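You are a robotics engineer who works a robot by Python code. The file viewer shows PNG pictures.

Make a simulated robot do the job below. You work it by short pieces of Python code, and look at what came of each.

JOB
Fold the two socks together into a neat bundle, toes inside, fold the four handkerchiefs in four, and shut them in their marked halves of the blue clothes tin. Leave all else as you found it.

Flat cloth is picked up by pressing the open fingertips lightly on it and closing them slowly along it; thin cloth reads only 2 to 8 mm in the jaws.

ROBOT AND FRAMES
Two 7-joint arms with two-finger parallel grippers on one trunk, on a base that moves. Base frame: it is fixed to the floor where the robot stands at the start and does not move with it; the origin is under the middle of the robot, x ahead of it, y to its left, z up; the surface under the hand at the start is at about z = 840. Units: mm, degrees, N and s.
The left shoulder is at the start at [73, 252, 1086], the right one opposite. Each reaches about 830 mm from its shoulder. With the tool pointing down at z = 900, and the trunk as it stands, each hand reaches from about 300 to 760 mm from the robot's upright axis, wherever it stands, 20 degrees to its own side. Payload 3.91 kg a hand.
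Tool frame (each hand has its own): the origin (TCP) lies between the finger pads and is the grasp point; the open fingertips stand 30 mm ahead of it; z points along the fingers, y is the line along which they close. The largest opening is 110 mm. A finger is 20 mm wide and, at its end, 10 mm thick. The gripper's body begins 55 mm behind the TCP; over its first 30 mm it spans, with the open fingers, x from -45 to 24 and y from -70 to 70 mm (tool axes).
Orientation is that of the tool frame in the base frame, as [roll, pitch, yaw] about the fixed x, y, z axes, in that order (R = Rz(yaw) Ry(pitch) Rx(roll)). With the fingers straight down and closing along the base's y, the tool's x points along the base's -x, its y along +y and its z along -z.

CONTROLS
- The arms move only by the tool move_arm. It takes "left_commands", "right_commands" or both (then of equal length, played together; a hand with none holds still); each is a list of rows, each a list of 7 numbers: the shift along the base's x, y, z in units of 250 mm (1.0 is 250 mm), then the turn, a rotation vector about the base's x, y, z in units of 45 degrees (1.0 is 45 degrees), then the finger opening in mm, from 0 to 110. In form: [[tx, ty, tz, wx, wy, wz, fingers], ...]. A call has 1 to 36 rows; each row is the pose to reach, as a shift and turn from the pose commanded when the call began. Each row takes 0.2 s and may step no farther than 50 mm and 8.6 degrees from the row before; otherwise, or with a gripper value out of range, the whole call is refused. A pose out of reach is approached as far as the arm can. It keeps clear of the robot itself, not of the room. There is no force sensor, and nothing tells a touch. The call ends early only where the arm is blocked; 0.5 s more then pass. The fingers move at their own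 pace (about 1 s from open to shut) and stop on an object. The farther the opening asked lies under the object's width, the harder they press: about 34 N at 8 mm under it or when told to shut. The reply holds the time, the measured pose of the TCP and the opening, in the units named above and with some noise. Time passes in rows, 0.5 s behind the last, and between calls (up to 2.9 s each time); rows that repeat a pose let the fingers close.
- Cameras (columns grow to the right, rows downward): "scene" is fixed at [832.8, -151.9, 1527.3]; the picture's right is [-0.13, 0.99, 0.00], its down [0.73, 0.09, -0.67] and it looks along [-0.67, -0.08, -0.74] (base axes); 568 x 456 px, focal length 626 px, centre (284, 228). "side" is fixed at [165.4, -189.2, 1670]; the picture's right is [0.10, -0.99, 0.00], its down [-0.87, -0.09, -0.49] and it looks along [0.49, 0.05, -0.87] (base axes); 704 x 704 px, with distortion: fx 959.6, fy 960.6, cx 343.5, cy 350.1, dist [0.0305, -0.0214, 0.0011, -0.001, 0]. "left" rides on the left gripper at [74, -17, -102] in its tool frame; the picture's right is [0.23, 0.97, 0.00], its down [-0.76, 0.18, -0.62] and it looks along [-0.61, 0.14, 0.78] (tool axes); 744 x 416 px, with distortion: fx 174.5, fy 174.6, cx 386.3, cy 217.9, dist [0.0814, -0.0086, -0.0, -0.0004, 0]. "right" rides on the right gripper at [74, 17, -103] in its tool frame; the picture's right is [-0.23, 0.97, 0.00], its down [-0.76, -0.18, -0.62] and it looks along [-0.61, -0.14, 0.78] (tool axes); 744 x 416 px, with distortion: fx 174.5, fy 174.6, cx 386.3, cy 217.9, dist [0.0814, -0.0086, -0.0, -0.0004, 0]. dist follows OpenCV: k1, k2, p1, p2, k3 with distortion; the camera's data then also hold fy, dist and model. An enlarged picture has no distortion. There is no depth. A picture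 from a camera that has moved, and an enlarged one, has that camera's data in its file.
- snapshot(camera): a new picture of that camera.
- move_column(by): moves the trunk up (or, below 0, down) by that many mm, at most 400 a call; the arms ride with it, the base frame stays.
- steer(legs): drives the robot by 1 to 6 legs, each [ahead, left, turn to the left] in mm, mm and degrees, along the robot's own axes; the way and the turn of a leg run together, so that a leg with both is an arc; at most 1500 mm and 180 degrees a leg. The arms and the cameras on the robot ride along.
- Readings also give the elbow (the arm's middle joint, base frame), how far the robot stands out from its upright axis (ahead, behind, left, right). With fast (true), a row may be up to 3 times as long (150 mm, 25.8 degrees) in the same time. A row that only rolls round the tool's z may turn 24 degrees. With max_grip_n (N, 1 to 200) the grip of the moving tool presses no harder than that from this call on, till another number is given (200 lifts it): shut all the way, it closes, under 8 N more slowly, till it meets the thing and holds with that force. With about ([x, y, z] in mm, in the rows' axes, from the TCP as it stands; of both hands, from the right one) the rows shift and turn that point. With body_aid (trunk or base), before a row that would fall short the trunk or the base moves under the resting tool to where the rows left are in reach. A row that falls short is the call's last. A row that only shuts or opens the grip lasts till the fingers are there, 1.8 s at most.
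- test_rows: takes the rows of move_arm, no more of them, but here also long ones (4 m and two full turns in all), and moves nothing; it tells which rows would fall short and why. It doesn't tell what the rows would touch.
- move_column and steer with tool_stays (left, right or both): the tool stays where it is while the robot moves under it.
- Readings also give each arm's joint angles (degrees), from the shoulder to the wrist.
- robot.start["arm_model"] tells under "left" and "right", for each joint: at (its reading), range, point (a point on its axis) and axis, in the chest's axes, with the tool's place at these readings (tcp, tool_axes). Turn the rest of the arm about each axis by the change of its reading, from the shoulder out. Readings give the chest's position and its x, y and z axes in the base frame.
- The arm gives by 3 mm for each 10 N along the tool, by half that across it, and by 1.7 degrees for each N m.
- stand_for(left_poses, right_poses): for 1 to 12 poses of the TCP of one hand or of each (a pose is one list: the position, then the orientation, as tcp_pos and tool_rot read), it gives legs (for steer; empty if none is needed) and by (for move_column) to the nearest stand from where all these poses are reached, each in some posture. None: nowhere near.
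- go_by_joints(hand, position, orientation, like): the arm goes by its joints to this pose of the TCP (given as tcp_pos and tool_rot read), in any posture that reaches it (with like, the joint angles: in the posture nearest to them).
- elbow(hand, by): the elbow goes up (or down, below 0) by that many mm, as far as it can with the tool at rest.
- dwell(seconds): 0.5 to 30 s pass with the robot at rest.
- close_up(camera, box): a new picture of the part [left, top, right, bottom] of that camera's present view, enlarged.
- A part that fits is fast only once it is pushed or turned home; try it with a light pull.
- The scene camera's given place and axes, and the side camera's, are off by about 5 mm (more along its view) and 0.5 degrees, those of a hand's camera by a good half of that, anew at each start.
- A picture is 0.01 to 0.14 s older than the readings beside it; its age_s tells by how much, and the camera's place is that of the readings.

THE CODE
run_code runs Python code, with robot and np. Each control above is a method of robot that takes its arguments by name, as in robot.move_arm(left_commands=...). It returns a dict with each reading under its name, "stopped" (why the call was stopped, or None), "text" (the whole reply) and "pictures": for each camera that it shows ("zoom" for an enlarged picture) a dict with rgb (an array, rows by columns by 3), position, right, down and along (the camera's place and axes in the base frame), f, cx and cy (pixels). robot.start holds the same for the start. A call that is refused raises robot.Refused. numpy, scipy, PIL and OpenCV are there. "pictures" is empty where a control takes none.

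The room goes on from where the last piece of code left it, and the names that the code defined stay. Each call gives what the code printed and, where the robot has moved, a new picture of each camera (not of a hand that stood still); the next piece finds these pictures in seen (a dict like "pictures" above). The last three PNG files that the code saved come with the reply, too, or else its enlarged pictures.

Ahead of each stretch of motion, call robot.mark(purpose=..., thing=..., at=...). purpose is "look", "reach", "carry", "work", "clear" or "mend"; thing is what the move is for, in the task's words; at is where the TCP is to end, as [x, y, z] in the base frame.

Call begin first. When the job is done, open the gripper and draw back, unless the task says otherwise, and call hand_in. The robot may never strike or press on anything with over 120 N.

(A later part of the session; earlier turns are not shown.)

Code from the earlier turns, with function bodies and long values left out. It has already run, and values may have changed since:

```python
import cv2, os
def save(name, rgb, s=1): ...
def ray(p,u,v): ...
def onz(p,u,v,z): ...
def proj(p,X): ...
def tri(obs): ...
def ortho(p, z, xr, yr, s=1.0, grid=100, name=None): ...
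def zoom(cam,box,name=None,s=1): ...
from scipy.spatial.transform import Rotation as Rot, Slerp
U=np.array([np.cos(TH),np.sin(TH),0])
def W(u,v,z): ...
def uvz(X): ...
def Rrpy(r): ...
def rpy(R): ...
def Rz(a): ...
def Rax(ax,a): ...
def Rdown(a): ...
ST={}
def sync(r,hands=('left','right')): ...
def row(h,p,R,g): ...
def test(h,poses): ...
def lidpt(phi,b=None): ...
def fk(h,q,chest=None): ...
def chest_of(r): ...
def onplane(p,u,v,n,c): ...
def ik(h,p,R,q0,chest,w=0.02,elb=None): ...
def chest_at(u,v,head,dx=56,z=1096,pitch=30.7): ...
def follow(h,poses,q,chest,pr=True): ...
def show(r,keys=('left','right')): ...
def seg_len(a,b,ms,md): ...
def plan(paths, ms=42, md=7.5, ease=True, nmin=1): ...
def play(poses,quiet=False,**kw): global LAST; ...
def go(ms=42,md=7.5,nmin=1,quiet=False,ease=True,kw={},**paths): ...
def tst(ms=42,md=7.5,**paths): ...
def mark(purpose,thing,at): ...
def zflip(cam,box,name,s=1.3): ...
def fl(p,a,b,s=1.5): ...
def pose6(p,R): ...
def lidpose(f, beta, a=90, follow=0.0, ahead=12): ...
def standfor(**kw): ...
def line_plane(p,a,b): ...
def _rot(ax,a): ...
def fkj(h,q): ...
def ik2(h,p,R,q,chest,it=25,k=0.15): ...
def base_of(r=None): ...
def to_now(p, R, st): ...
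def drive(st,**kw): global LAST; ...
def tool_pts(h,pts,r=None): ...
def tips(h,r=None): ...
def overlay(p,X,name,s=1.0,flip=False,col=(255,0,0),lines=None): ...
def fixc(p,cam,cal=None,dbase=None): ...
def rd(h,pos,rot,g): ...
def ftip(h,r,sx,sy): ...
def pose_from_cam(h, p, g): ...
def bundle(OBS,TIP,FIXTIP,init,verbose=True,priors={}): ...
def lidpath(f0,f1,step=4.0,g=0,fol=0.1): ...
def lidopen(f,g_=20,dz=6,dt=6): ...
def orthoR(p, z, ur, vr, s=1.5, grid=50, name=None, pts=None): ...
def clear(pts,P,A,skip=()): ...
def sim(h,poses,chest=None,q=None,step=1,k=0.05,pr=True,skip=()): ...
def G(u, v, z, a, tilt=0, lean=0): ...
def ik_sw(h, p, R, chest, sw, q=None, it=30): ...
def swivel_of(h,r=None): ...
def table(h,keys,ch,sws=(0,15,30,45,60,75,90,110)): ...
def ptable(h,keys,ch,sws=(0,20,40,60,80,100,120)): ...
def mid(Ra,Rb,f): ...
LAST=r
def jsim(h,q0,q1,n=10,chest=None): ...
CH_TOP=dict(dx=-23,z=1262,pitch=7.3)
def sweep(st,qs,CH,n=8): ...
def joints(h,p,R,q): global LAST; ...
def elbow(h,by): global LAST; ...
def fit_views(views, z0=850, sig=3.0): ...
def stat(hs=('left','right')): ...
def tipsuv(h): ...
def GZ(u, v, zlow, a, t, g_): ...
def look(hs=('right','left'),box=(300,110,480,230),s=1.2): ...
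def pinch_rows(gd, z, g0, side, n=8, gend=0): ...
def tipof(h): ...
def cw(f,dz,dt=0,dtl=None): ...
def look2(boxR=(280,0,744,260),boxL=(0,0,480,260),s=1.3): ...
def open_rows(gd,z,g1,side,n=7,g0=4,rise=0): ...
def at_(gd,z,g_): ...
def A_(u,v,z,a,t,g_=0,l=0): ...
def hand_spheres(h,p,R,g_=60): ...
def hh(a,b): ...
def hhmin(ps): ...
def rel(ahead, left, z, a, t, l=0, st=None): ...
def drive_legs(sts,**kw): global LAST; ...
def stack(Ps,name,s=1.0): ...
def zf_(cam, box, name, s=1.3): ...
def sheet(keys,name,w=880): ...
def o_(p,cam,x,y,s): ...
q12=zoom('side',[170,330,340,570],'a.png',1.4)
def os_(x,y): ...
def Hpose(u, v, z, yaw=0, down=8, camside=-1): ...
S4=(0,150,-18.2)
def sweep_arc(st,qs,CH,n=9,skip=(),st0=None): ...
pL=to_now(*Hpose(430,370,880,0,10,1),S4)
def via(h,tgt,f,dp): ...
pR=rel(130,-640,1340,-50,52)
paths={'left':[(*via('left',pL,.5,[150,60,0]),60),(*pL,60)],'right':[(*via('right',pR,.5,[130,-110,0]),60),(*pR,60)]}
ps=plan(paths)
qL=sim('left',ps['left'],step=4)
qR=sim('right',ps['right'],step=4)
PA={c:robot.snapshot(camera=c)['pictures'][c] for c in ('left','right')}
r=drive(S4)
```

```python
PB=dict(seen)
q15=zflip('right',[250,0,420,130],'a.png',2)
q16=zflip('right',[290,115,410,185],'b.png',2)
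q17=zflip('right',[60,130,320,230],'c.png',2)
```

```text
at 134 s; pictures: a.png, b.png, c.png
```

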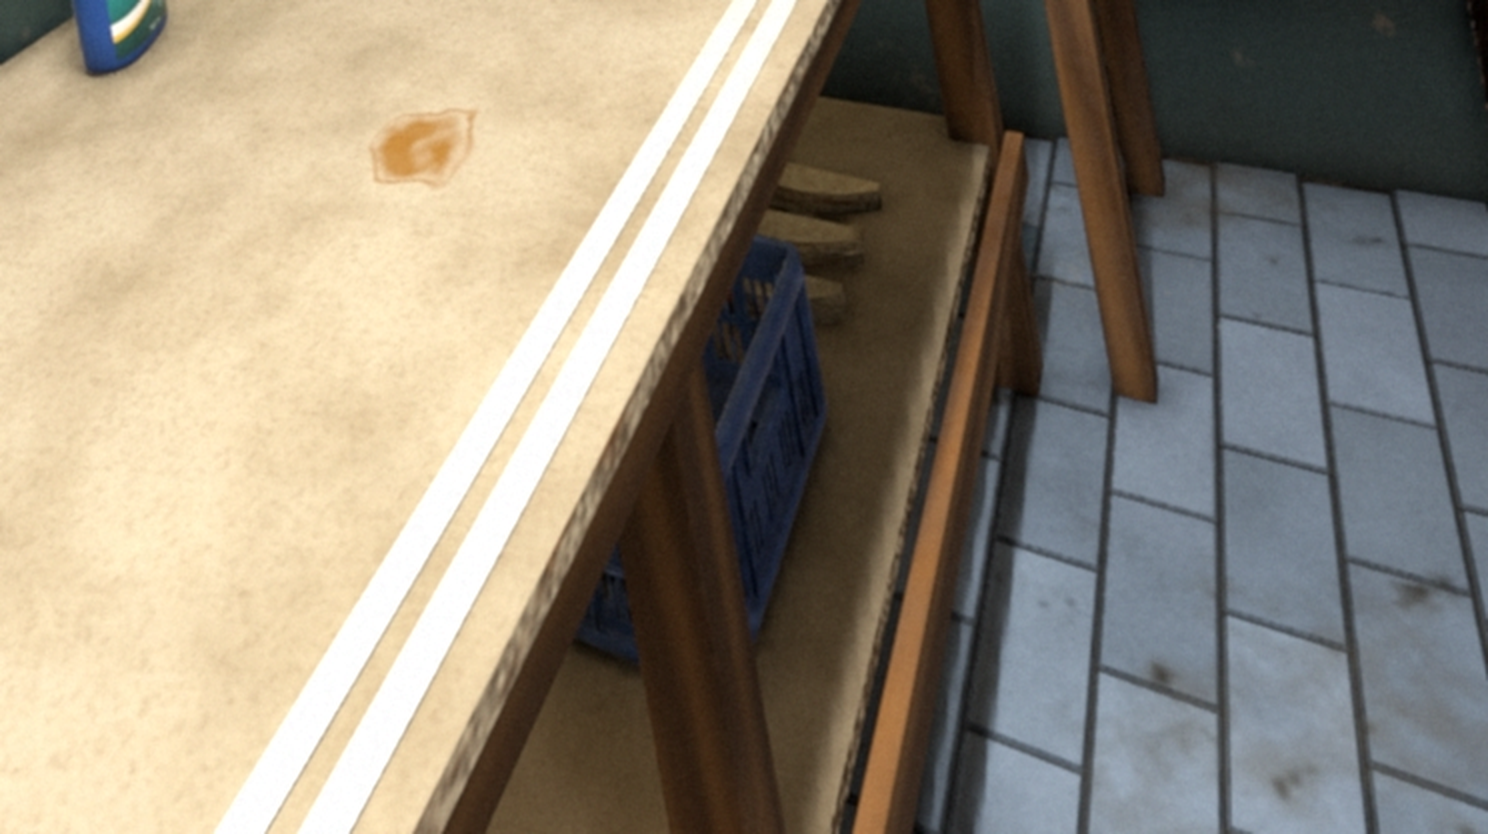

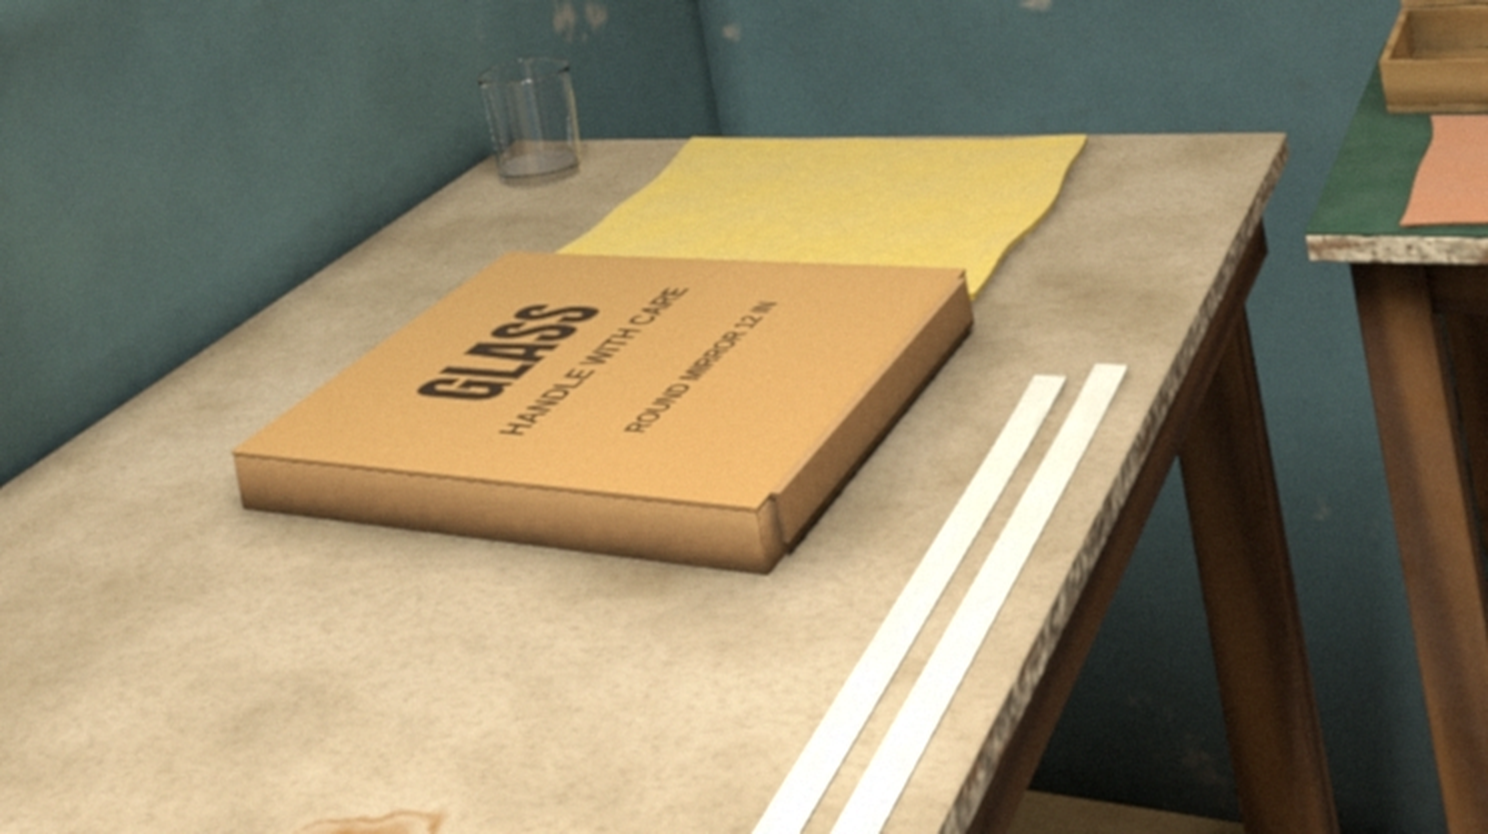

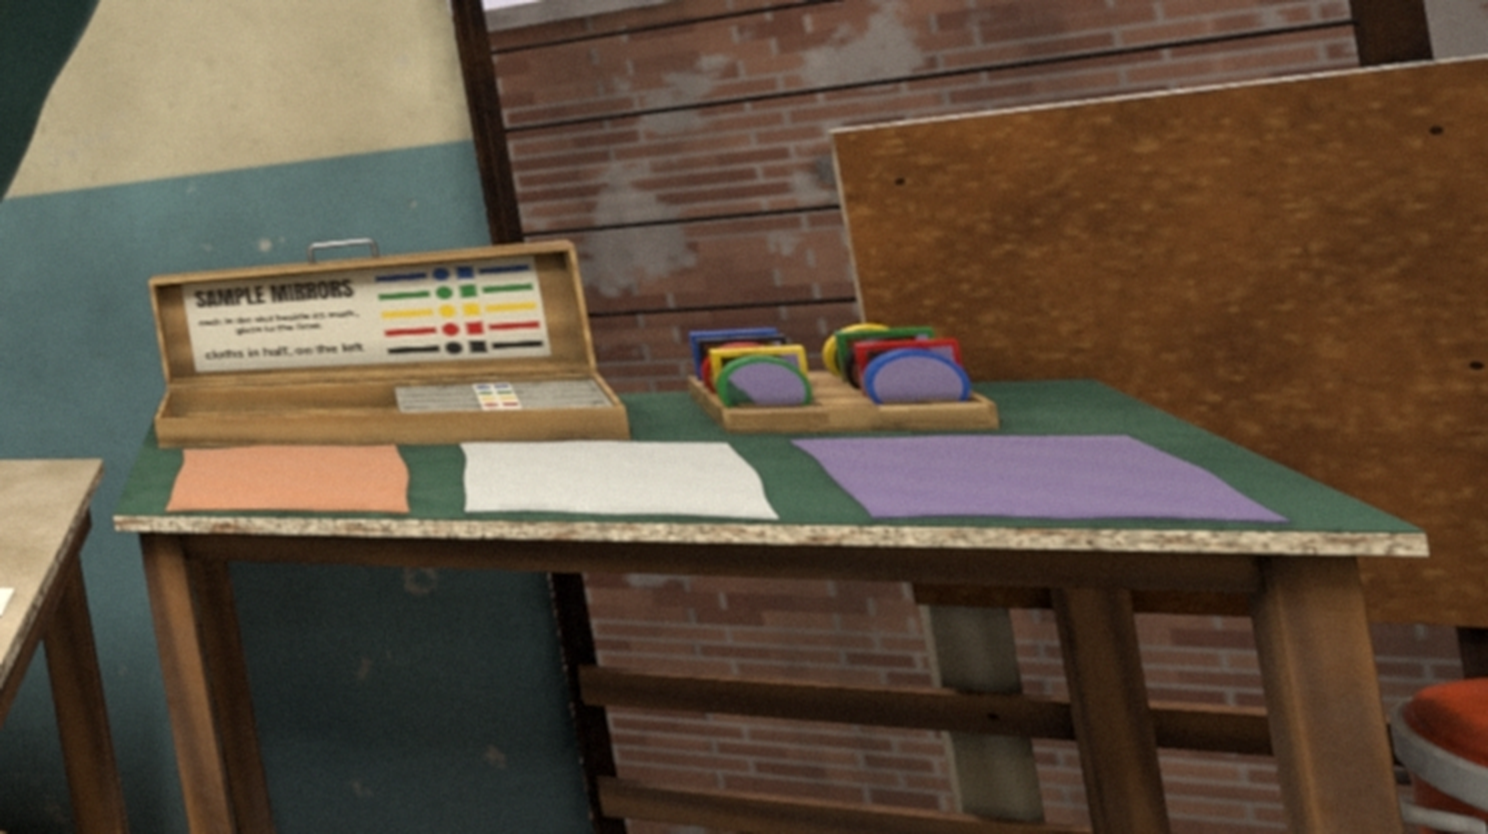

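```python
pR=G(215,-400,760,-25,58)
paths={'right':[(*G(235,-600,1100,-40,55),60),(*pR,60)]}
ps=plan(paths); print(len(ps['right']))
qR=sim('right',ps['right'],step=3)
```

```text
18
[ 129. -475. 1340.] e 0.0 mg 15 body 351 (456, 'tin', 'ua') q [109. 131. -49. 129.  79. -95.  39.] elb [-190. -366. 1239.]
[ 169. -525. 1238.] e 0.0 mg 11 body 343 (456, 'tin', 'ua') q [116. 136. -76. 128.  66. -75.  33.] elb [-198. -353. 1195.]
[ 208. -575. 1137.] e 0.0 mg 12 body 345 (394, 'table', 'hand') q [121. 135. -98. 117.  56. -55.  28.] elb [-184. -356. 1170.]
[ 210. -536. 1034.] e 0.0 mg 6 body 320 (310, 'table', 'hand') q [ 123.  141. -116.  120.   43.  -40.   32.] elb [-203. -329. 1143.]
[ 203. -477.  930.] e 0.0 mg 3 body 303 (250, 'table', 'hand') q [ 123.  144. -137.  119.   15.  -26.   50.] elb [-214. -311. 1129.]
[ 196. -418.  826.] e 106.9 mg 0 body 284 (226, 'table', 'hand') q [ 131.  147. -147.  112.  -16.  -17.   66.] elb [-201. -295. 1089.]
[ 192. -389.  776.] e 209.4 mg 0 body 283 (230, 'table', 'hand') q [ 134.  147. -147.  109.  -37.  -14.   80.] elb [-192. -295. 1078.]
right worst (226, 'table', 'hand', 15) margin 0 err 209.4 body 283
at 134 s; pictures: none, as the robot has not moved
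```

```python
ch=chest_of(LAST)
pR=G(230,-380,760,-25,58)
for sw in (0,20,40,60):
    for q0 in ([10,30,-30,80,40,-40,20],[10,30,-30,80,90,-40,20]):
        q,e,mg,pts=ik_sw('right',*pR,ch,sw,q0); print(sw,q.round(0),round(e,1),round(mg),uvz(pts[3]).round(0))
```

```text
0 [  58.   72. -142.  105.  -42.  -77.  159.] 0.1 5 [  89. -409. 1165.]
0 [  58.   72. -142.  105.  138.   77.  -21.] 0.0 5 [  89. -409. 1165.]
20 [-13. -14.  58. 105.  57. -40. -59.] 0.0 9 [-90. -41. 945.]
20 [-13. -14.  58. 105.  57. -40. -59.] 0.0 9 [-90. -41. 945.]
40 [-25.  -5.  43. 105.  54. -26. -42.] 0.0 18 [-149.  -93.  965.]
40 [-25.  -5.  43. 105.  54. -26. -42.] 0.0 18 [-149.  -93.  965.]
60 [-34.   8.  30. 105.  33. -15.  -8.] 0.5 31 [-187. -160.  995.]
60 [-34.   8.  30. 105.  33. -15.  -8.] 0.0 31 [-187. -160.  995.]
at 134 s; pictures: none, as the robot has not moved
```

```python
pR=G(235,-330,760,-25,58)
best=None
for sw in (60,80,100):
    q,e,mg,pts=ik_sw('right',*pR,ch,sw,[-20,30,0,100,33,-15,-8]); print(sw,q.round(0),round(e,1),round(mg),uvz(pts[3]).round(0))
    if sw==80: qT=q
jsim('right',LAST['right_joint angles'],qT,n=9)
```

```text
60 [-36.   7.  22. 110.  -1. -14.  25.] 0.2 30 [-198. -151. 1002.]
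80 [-41.  22.  11. 110. -41. -21.  78.] 0.0 25 [-199. -230. 1033.]
100 [-43.  38.  -1. 110. -53. -34. 103.] 0.0 23 [-172. -303. 1066.]
[ 122. -465. 1358.] tip [ 138. -483. 1340.] (456, 'tin', 'ua') elb [-186. -370. 1250.]
[ 243. -459. 1397.] tip [ 261. -479. 1384.] (439, 'fan', 'hand') elb [-113. -406. 1304.]
[ 366. -424. 1381.] tip [ 388. -442. 1372.] (332, 'fan', 'hand') elb [ -28. -427. 1309.]
[ 461. -377. 1317.] tip [ 487. -390. 1309.] (232, 'fan', 'hand') elb [  43. -431. 1266.]
[ 513. -336. 1218.] tip [ 541. -345. 1211.] (174, 'fan', 'hand') elb [  76. -418. 1190.]
[ 516. -312. 1101.] tip [ 544. -319. 1093.] (150, 'tin', 'hand') elb [  60. -390. 1105.]
[ 467. -306.  978.] tip [ 495. -314.  969.] (89, 'tin', 'hand') elb [  -4. -348. 1038.]
[ 365. -312.  863.] tip [ 391. -321.  851.] (91, 'table', 'hand') elb [ -98. -294. 1010.]
[ 212. -319.  776.] tip [ 235. -330.  760.] (210, 'table', 'hand') elb [-199. -230. 1033.]
at 134 s; pictures: none, as the robot has not moved
```

```python
pR=G(205,-470,930,-22,50)
paths={'right':[(*G(225,-590,1130,-36,51),60),(*pR,60)]}
ps=plan(paths); print(len(ps['right']))
qR=sim('right',ps['right'],step=3)
mark('look','the four handkerchiefs',pR[0])
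r=play(ps); stat(['right'])
q18=zflip('right',[130,0,620,230],'a.png',2)
```

```text
13
[ 129. -475. 1340.] e 0.0 mg 15 body 352 (456, 'tin', 'ua') q [108. 131. -49. 129.  80. -95.  38.] elb [-189. -367. 1240.]
[ 170. -528. 1239.] e 0.0 mg 12 body 346 (456, 'tin', 'ua') q [116. 135. -75. 125.  70. -76.  28.] elb [-195. -356. 1198.]
[ 205. -570. 1138.] e 0.0 mg 12 body 347 (403, 'table', 'hand') q [120. 135. -95. 115.  66. -57.  18.] elb [-184. -358. 1175.]
[ 193. -510. 1034.] e 0.0 mg 4 body 316 (331, 'table', 'hand') q [ 117.  143. -112.  122.   59.  -41.   16.] elb [-221. -322. 1164.]
[ 184. -461.  949.] e 0.0 mg 4 body 316 (287, 'table', 'hand') q [ 112.  143. -129.  122.   44.  -24.   24.] elb [-228. -320. 1178.]
right worst (287, 'table', 'hand', 12) margin 3 err 0.0 body 315
t 136.8 stopped None base [52.0, 147.9, -17.8] chest [34.6, 149.8, 1261.5] travel [-513.0, 2.0] out [440.0, 300.0, 340.0, 660.0]
right uvz [ 183.5 -461.6  948.7] cmd [ 183.7 -461.4  949.3] rot [-179.9, 50.1, 139.7] g 60.2 elb [-225. -328. 1191.] q [ 109.  141. -129.  122.   39.  -22.   31.]
right tip [ 204.8 -470.3  929.5] tip-cmd [-0.2 -0.3 -0.5] (287, 'table', 'hand') sw 100 g 60.2
at 137 s; pictures: scene, right, side, a.png
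```

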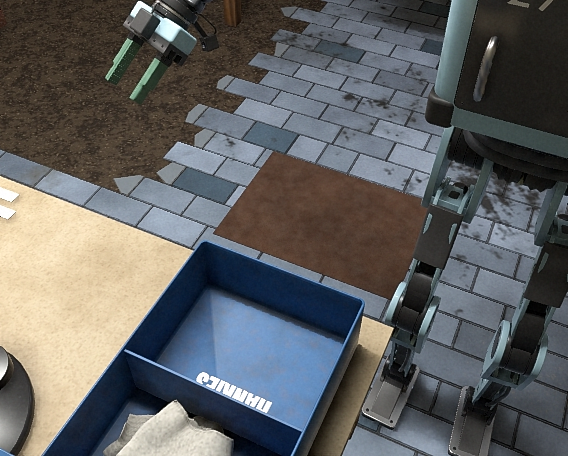

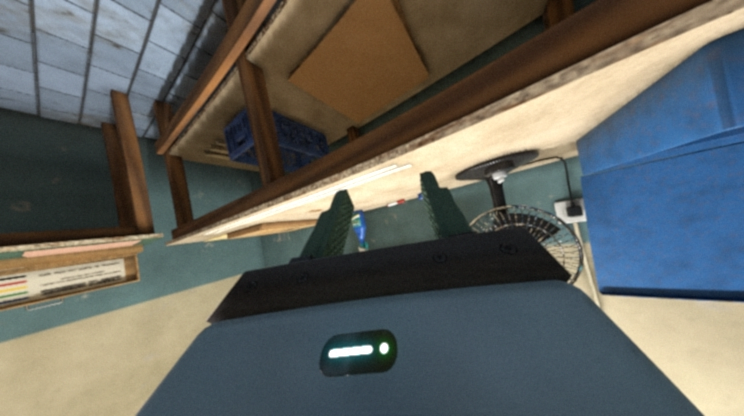

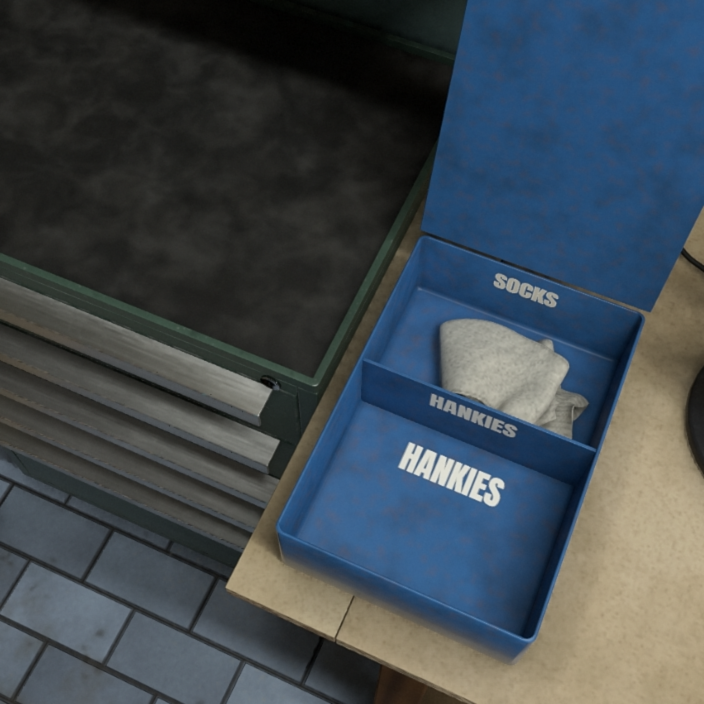

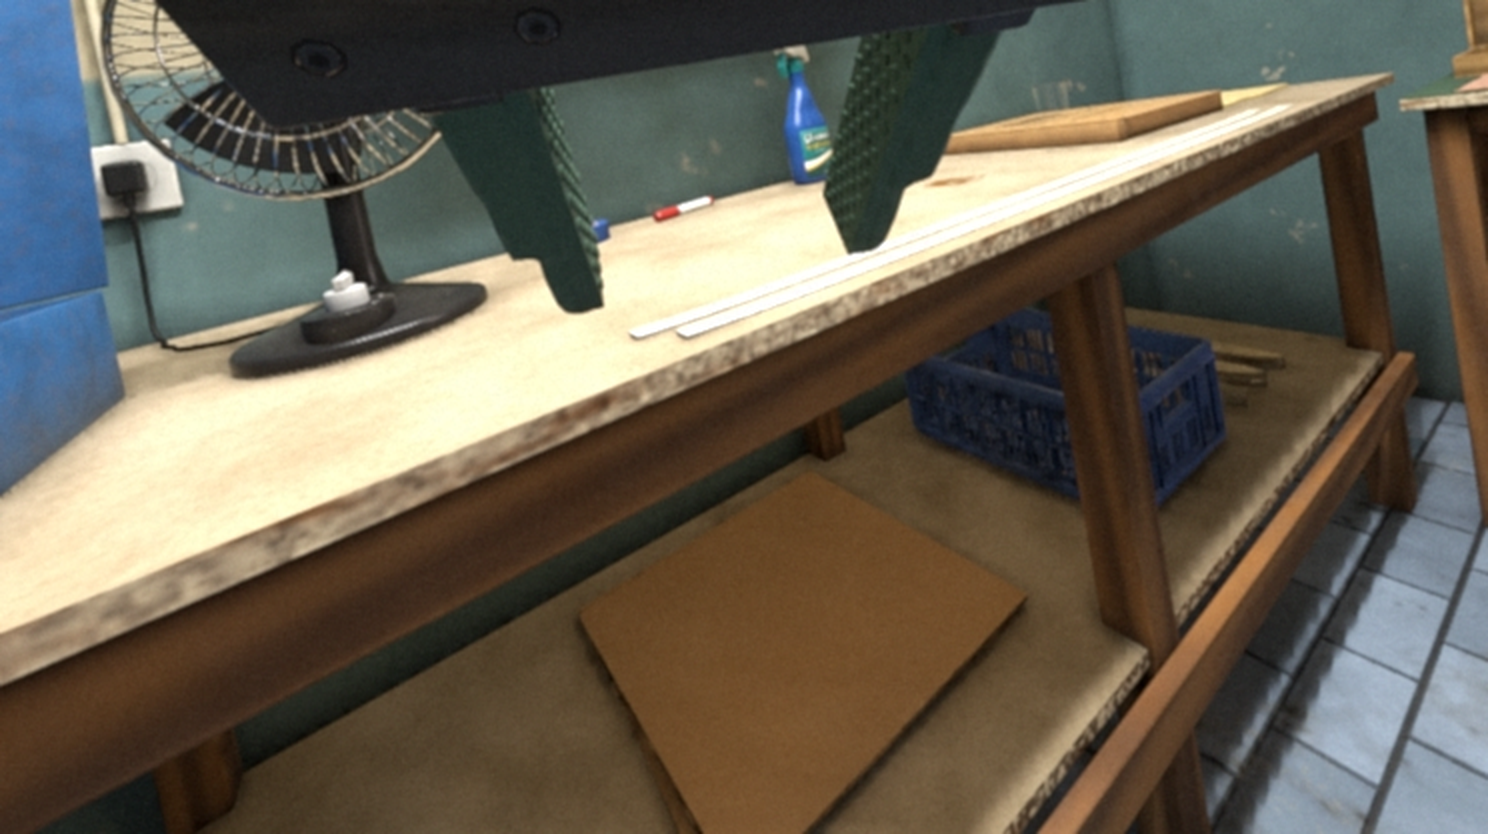

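```python
pre=Hpose(532,378,792,0,4,1)
ps=plan({'left':[(*Hpose(480,378,810,0,6,1),60),(*pre,58)]}); sim('left',ps['left'],step=2,skip=('cab',))
mark('reach','the cabinet drawer, in search of the handkerchiefs',Hpose(572,378,790,0,4,1)[0])
r=play(ps); stat(['left'])
q19=zoom('left',[250,60,520,260],'a.png',1.6)
```

```text
[412. 379. 869.] e 0.0 mg 26 body 77 (171, 'rack', 'hand') q [-12.   3.  -7. 108. -44. -11. -45.] elb [-80. 416. 936.]
[454. 378. 812.] e 0.0 mg 13 body 30 (171, 'rack', 'hand') q [ -3. -10.   7.  88. -52.  10. -49.] elb [-26. 348. 931.]
[502. 378. 794.] e 0.0 mg 9 body 15 (171, 'rack', 'hand') q [  7. -14.  14.  74. -50.  18. -56.] elb [ 34. 334. 934.]
left worst (171, 'rack', 'hand', 0) margin 9 err 0.0 body 15
t 139.2 stopped None base [52.0, 147.9, -17.8] chest [34.3, 150.0, 1261.8] travel [-513.0, 2.0] out [530.0, 300.0, 320.0, 660.0]
left uvz [501.5 377.8 794.1] cmd [502.1 378.  794.1] rot [94.0, 0.0, 71.7] g 58.0 elb [ 28. 373. 928.] q [  6.  -6.   3.  74. -13.  14. -83.]
left tip [531.4 377.8 792. ] tip-cmd [-0.6 -0.2  0. ] (134, 'cab', 'hand') sw -10 g 58.0
at 139 s; pictures: scene, left, side, a.png
```

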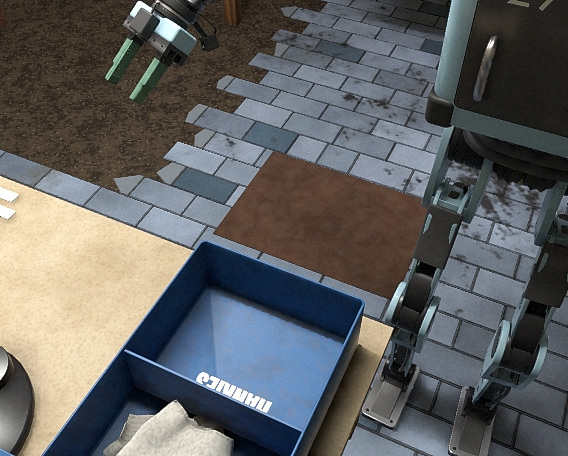

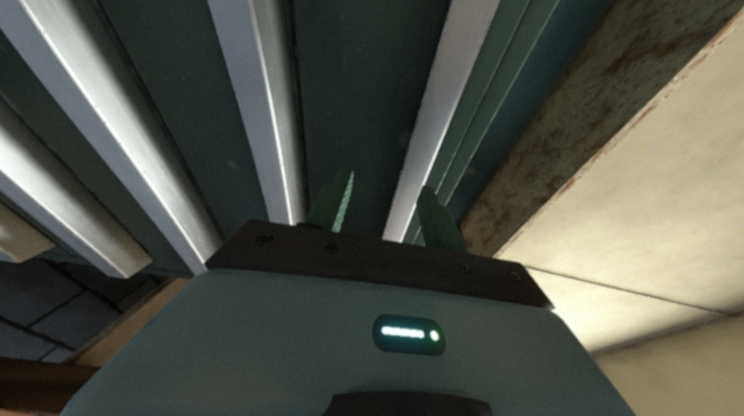

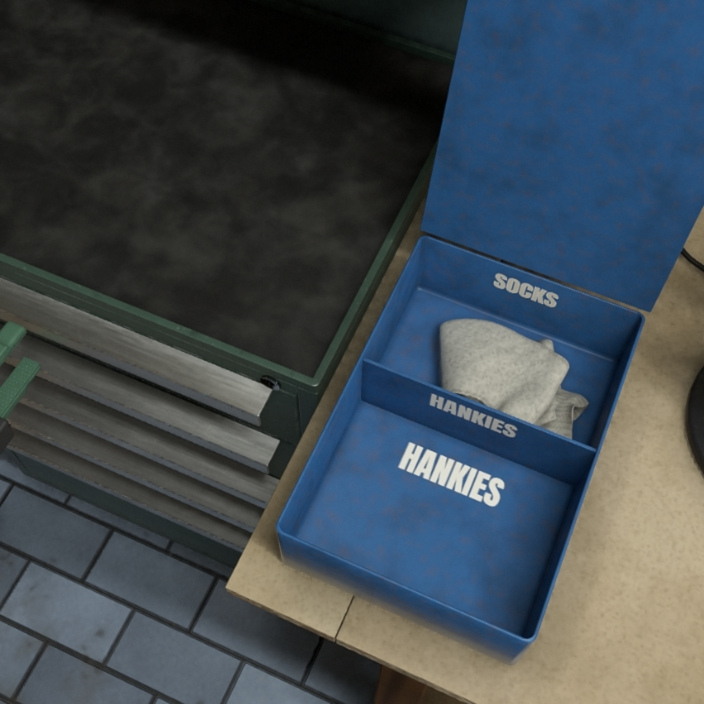

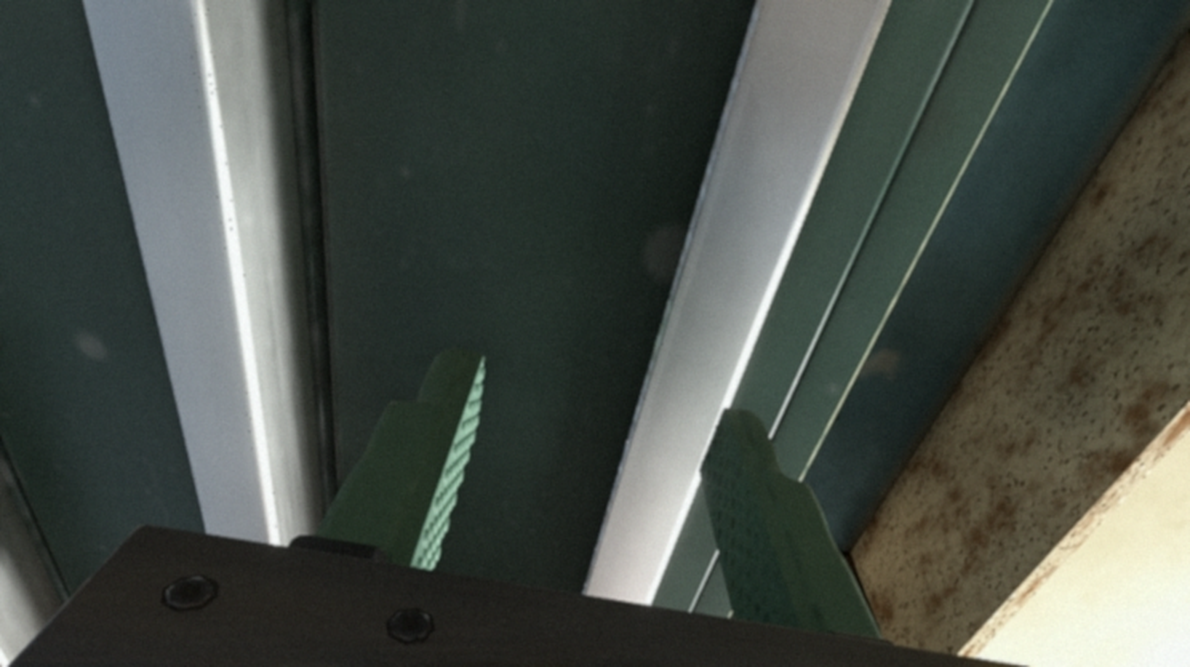

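```python
lq=fixc(q19,'left'); lb=fixc(PB['left'],'left')
for uf in (545,551,557):
    print(uf,[uvz(onplane(lq,x/1.6,y/1.6,U,uf)).round(0) for x,y in [(890,0),(652,603),(755,0),(586,592),(200,0),(278,545),(85,0),(205,532)]])
# edges in the earlier, higher view
g_=cv2.cvtColor(np.ascontiguousarray(PB['left']['rgb']),cv2.COLOR_RGB2GRAY).astype(float)
for rw in (20,140):
    print(rw,[(x,int(g_[rw,x])) for x in range(340,394,2)])
save('a.png',PB['left']['rgb'][0:240,200:460],4)
```

```text
545 [array([545., 467., 823.]), array([545., 304., 825.]), array([545., 461., 799.]), array([545., 303., 802.]), array([545., 438., 696.]), array([545., 295., 697.]), array([545., 433., 674.]), array([545., 294., 673.])]
551 [array([551., 467., 825.]), array([551., 298., 827.]), array([551., 462., 800.]), array([551., 297., 803.]), array([551., 437., 693.]), array([551., 289., 694.]), array([551., 432., 669.]), array([551., 288., 669.])]
557 [array([557., 468., 827.]), array([557., 292., 828.]), array([557., 462., 801.]), array([557., 291., 803.]), array([557., 437., 689.]), array([557., 282., 690.]), array([557., 431., 665.]), array([557., 281., 664.])]
20 [(340, 35), (342, 35), (344, 34), (346, 30), (348, 31), (350, 31), (352, 90), (354, 99), (356, 99), (358, 100), (360, 100), (362, 99), (364, 99), (366, 102), (368, 103), (370, 102), (372, 102), (374, 113), (376, 124), (378, 128), (380, 139), (382, 144), (384, 99), (386, 50), (388, 28), (390, 46), (392, 54)]
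140 [(340, 33), (342, 28), (344, 35), (346, 89), (348, 102), (350, 103), (352, 105), (354, 109), (356, 111), (358, 111), (360, 146), (362, 221), (364, 164), (366, 146), (368, 102), (370, 70), (372, 47), (374, 56), (376, 58), (378, 59), (380, 61), (382, 59), (384, 81), (386, 63), (388, 54), (390, 58), (392, 59)]
at 139 s; pictures: a.png
```

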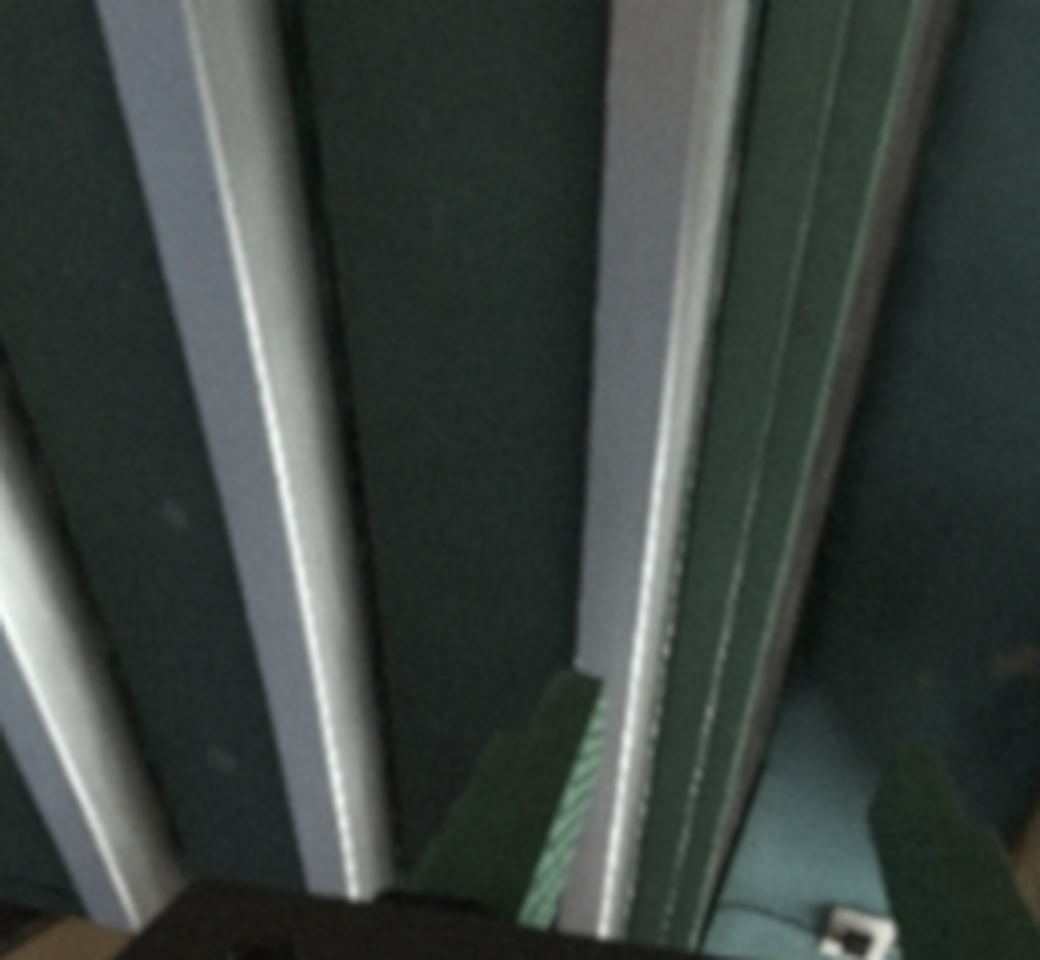

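```python
for uf in (535,540,545,551,557):
    print(uf,[uvz(onplane(lb,x,y,U,uf))[2].round(1) for x,y in [(374,20),(361.7,140),(351.3,20),(345.4,140),(200+245/4-.4,300/4-.4),(200+350/4-.4,880/4-.4),(200+175/4-.4,300/4-.4),(200+305/4-.4,880/4-.4)]])
    print('   ',[uvz(onplane(lq,x/1.6,y/1.6,U,uf))[2].round(1) for x,y in [(886,0),(650,603),(755,0),(586,592),(200,0),(278,545),(85,0),(205,532)]])
```

```text
535 [np.float64(824.7), np.float64(826.6), np.float64(803.7), np.float64(805.0), np.float64(704.7), np.float64(705.5), np.float64(684.1), np.float64(683.1)]
    [np.float64(819.8), np.float64(821.4), np.float64(798.2), np.float64(800.4), np.float64(701.9), np.float64(702.7), np.float64(680.9), np.float64(680.3)]
540 [np.float64(823.5), np.float64(825.4), np.float64(802.0), np.float64(803.3), np.float64(701.0), np.float64(701.8), np.float64(679.9), np.float64(679.0)]
    [np.float64(821.2), np.float64(822.8), np.float64(798.8), np.float64(801.0), np.float64(699.0), np.float64(699.8), np.float64(677.2), np.float64(676.7)]
545 [np.float64(822.3), np.float64(824.2), np.float64(800.4), np.float64(801.7), np.float64(697.3), np.float64(698.1), np.float64(675.8), np.float64(674.9)]
    [np.float64(822.6), np.float64(824.3), np.float64(799.4), np.float64(801.7), np.float64(696.2), np.float64(697.0), np.float64(673.6), np.float64(673.0)]
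551 [np.float64(820.8), np.float64(822.8), np.float64(798.4), np.float64(799.8), np.float64(692.9), np.float64(693.7), np.float64(670.9), np.float64(669.9)]
    [np.float64(824.2), np.float64(826.0), np.float64(800.1), np.float64(802.5), np.float64(692.7), np.float64(693.6), np.float64(669.3), np.float64(668.7)]
557 [np.float64(819.3), np.float64(821.4), np.float64(796.4), np.float64(797.8), np.float64(688.4), np.float64(689.3), np.float64(665.9), np.float64(664.9)]
    [np.float64(825.9), np.float64(827.7), np.float64(800.9), np.float64(803.3), np.float64(689.3), np.float64(690.2), np.float64(664.9), np.float64(664.3)]
at 139 s; pictures: none, as the robot has not moved
```

```python
g1=Hpose(564,378,811,0,3,1)
r=go(ms=25,left=[(*Hpose(537,378,811,0,3,1),52),(*g1,46)],quiet=True); stat(['left'])
r=play({'left':[(*g1,0)]},max_grip_n=18,quiet=True); stat(['left'])
mark('work','the cabinet drawer',Hpose(549,378,811,0,3,1)[0])
r=go(ms=6,left=[(*Hpose(549,378,811,0,3,1),0)],quiet=True); stat(['left'])
```

```text
left tip [564.3 377.9 811.3] tip-cmd [ 0.3 -0.1  0.3] (101, 'cab', 'hand') sw -10 g 46.1
left tip [564.2 377.7 813.5] tip-cmd [ 0.2 -0.3  2.5] (102, 'cab', 'hand') sw -10 g 25.2
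left tip [555.3 377.5 813.3] tip-cmd [ 6.3 -0.5  2.3] (110, 'cab', 'hand') sw -10 g 25.2
at 143 s; pictures: scene, left, side
```

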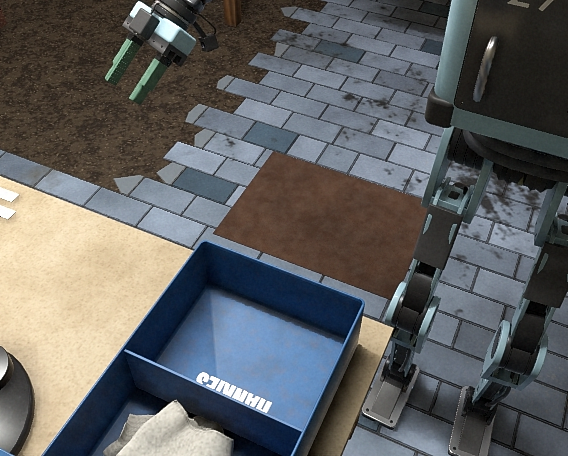

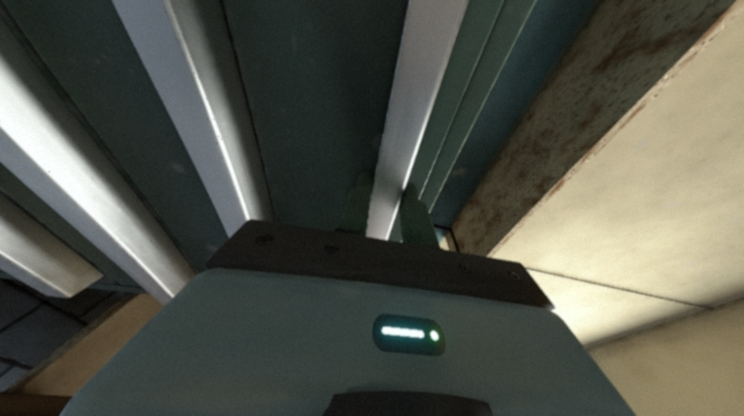

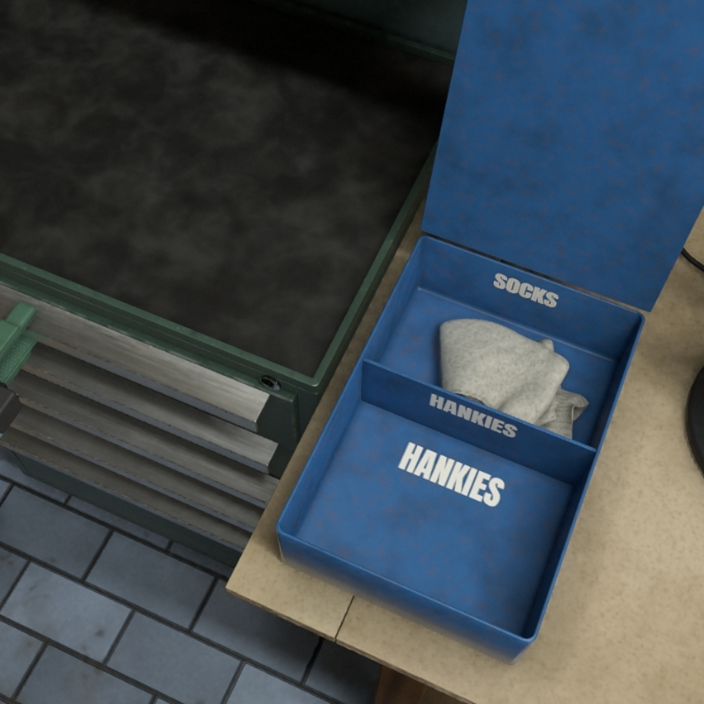

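```python
g2=Hpose(385,378,813,0,3,1)
ps=plan({'left':[(*g2,0)]},ms=22); sim('left',ps['left'],step=0,skip=('cab',))
mark('work','the cabinet drawer',g2[0])
r=play(ps,max_grip_n=30); stat(['left'])
```

```text
left worst (171, 'rack', 'hand', 0) margin 17 err 0.0 body 53
t 145.3 stopped None base [52.0, 147.9, -17.8] chest [34.8, 149.6, 1261.8] travel [-513.0, 2.0] out [390.0, 300.0, 330.0, 660.0]
left uvz [356.9 377.3 815.3] cmd [355.  378.  814.6] rot [92.5, 0.6, 71.8] g 25.0 elb [-116.  367.  949.] q [-19.  -6.   1.  98. -15.  16. -81.]
left tip [386.9 377.3 814. ] tip-cmd [ 1.9 -0.7  1. ] (172, 'rack', 'hand') sw -15 g 25.0
at 145 s; pictures: scene, left, side
```

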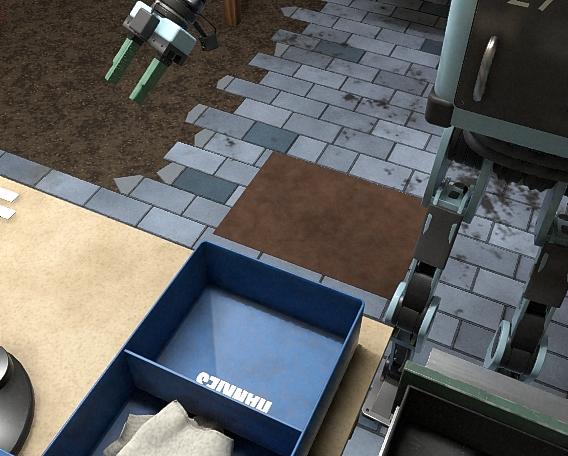

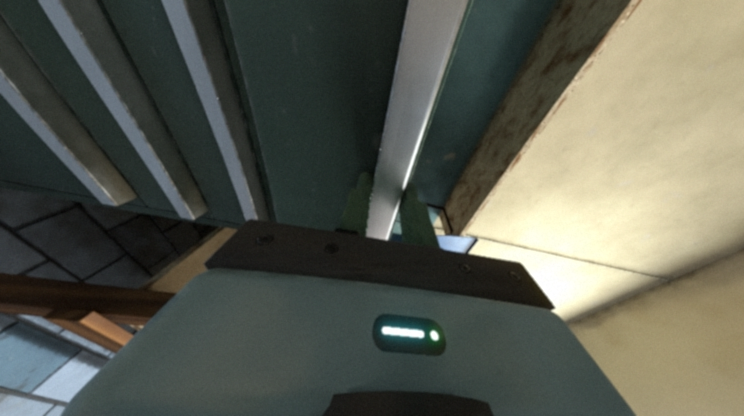

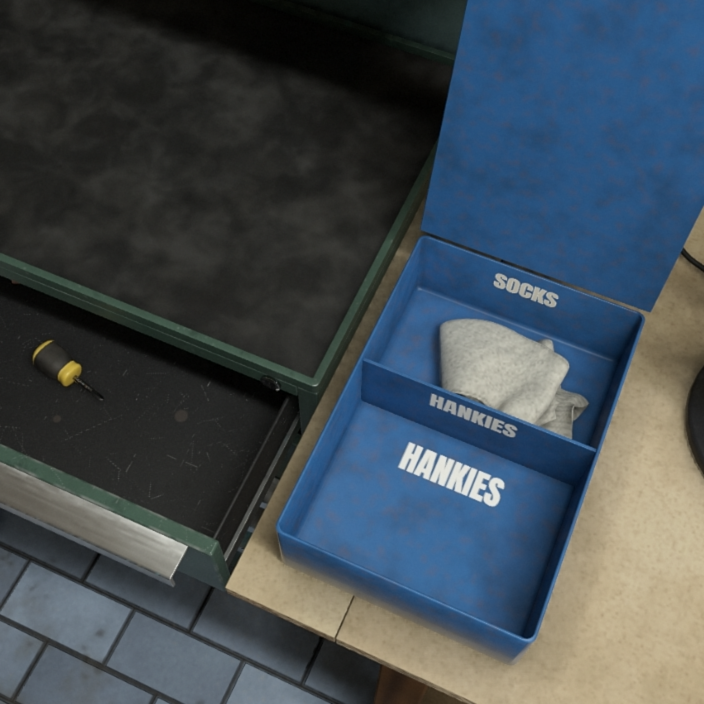

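```python
g3=Hpose(567,378,813,0,3,1)
mark('work','the cabinet drawer, shut again',g3[0])
r=go(ms=22,left=[(*Hpose(545,378,813,0,3,1),0),(*Hpose(556,378,813,0,3,1),0),(*g3,0)],quiet=True); stat(['left'])
q20=zoom('side',[170,330,340,570]); save('a.png',np.hstack([q12['rgb'],q20['rgb']]),1.2)
save('b.png',PA['right']['rgb'][140:240,0:360][::-1,::-1],4)
```

```text
left tip [562.9 377.4 813.4] tip-cmd [-4.1 -0.6  0.4] (103, 'cab', 'hand') sw -11 g 24.8
at 148 s; pictures: scene, left, side, a.png, b.png
```

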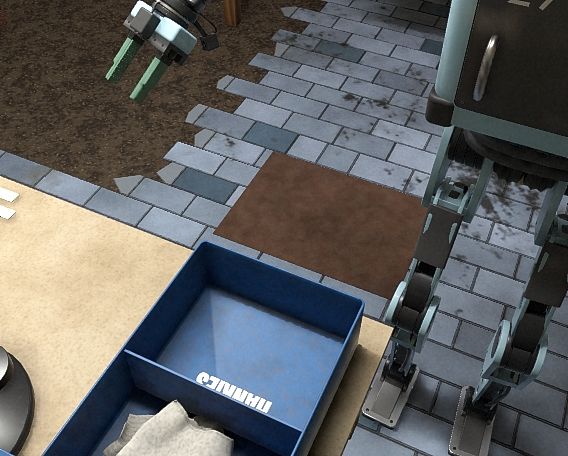

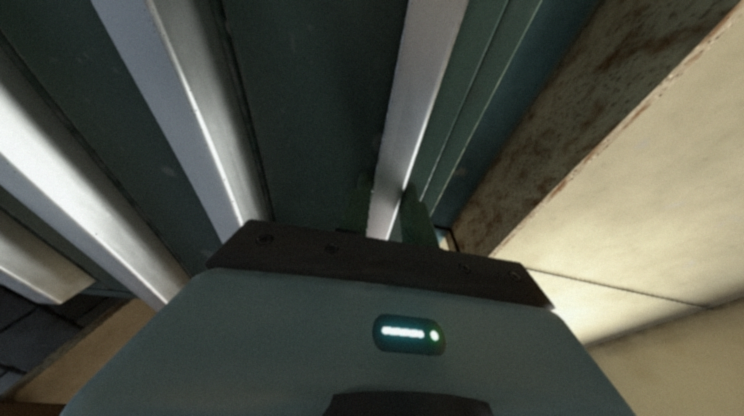

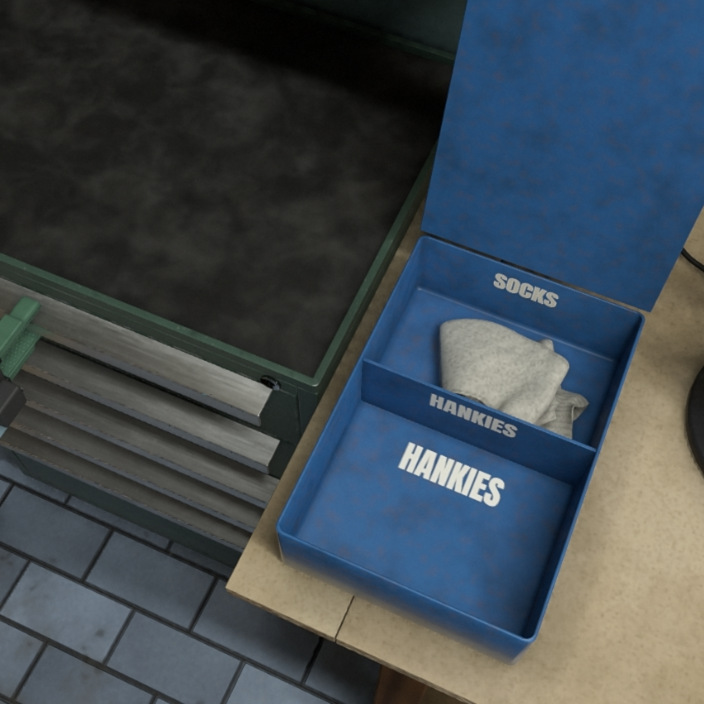

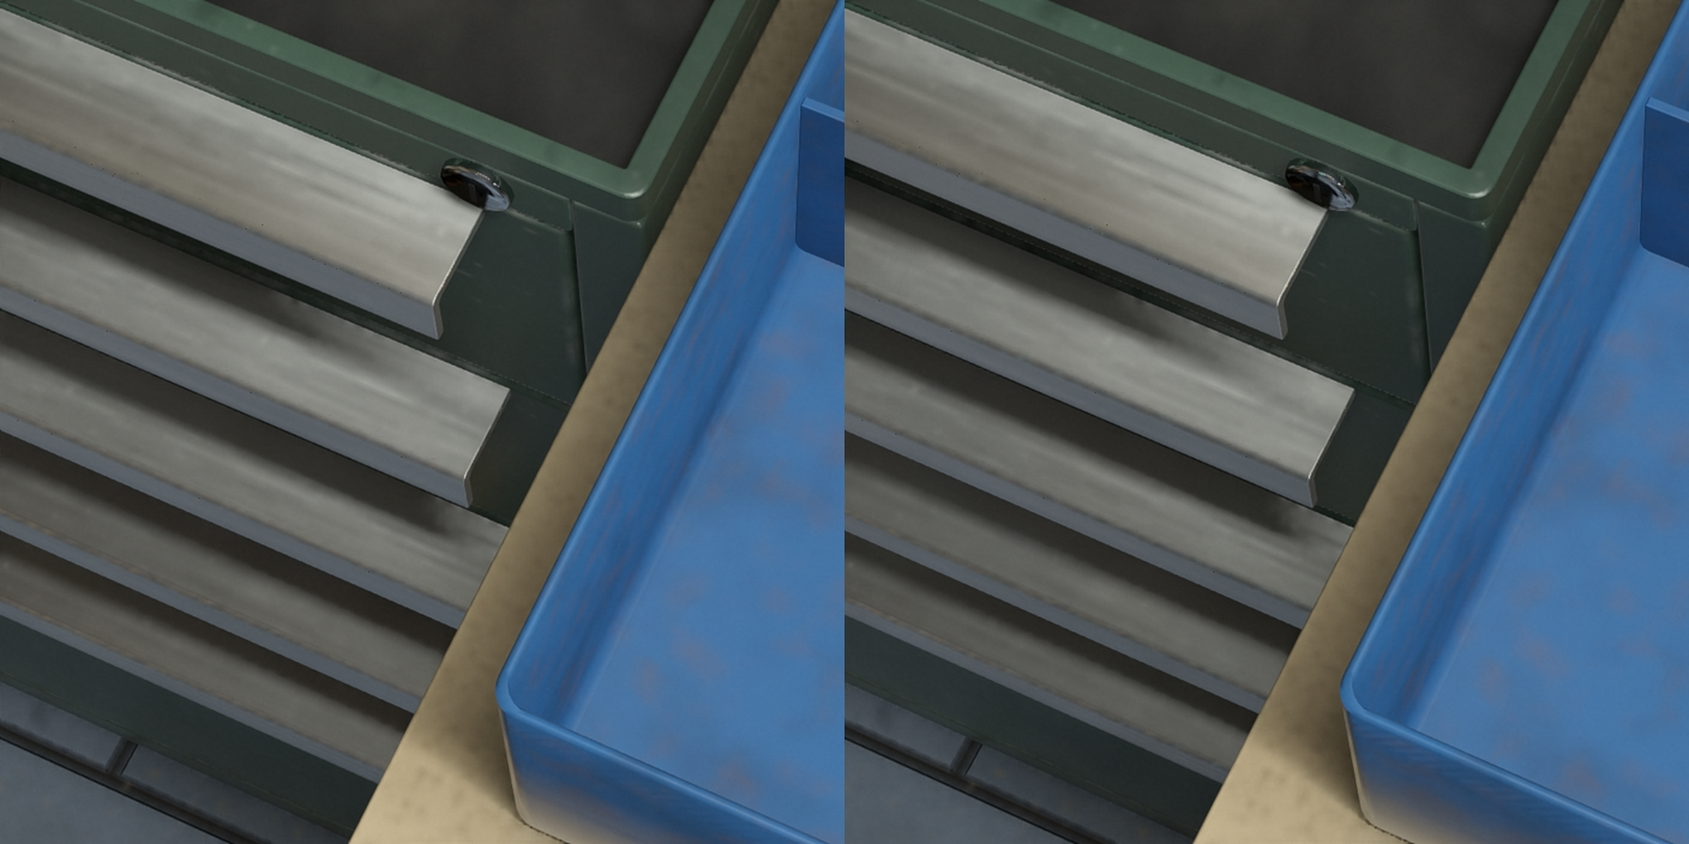

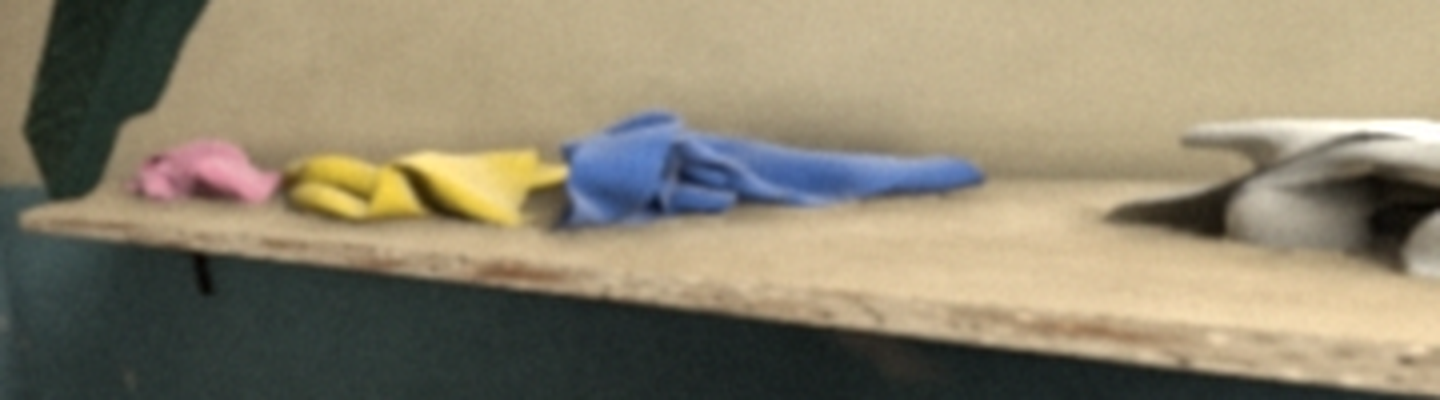

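```python
tgt=G(570,400,1360,0,40)
w1_=Hpose(525,378,815,0,4,1)
def between(a_,b_,f): return Rot.from_rotvec((b_*a_.inv()).as_rotvec()*f)*a_
Rm=between(w1_[1],tgt[1],.5)
paths={'left':[(*w1_,50),(W(530,395,1080),Rm,50),(*tgt,50)]}
ps=plan(paths); sim('left',ps['left'],step=3,skip=())
```

```text
[514. 378. 816.] e 0.0 mg 17 body 53 (121, 'cab', 'hand') q [  7.  -6.   3.  77. -17.  10. -80.] elb [ 33. 372. 928.]
[508. 384. 917.] e 0.0 mg 12 body 25 (139, 'cab', 'hand') q [  4. -11.   2. 103. -13. -22. -73.] elb [ 16. 343. 931.]
[ 524.  392. 1035.] e 0.0 mg 6 body 15 (185, 'rack', 'ua') q [ 18. -17.   3. 118. -18. -58. -59.] elb [ 90. 313. 950.]
[ 535.  396. 1157.] e 0.0 mg 8 body 124 (185, 'rack', 'ua') q [ 41. -15.   3. 119. -22. -93. -44.] elb [ 206.  320. 1009.]
[ 544.  398. 1282.] e 0.0 mg 1 body 194 (185, 'rack', 'ua') q [  69.  -20.   12.  106.  -30. -114.  -36.] elb [ 293.  299. 1136.]
[ 551.  400. 1383.] e 38.5 mg 0 body 199 (178, 'rack', 'hand') q [  94.  -23.   30.   87.  -44. -115.  -29.] elb [ 316.  292. 1269.]
left worst (121, 'cab', 'hand', 0) margin 0 err 38.5 body 0
at 148 s; pictures: none, as the robot has not moved
```

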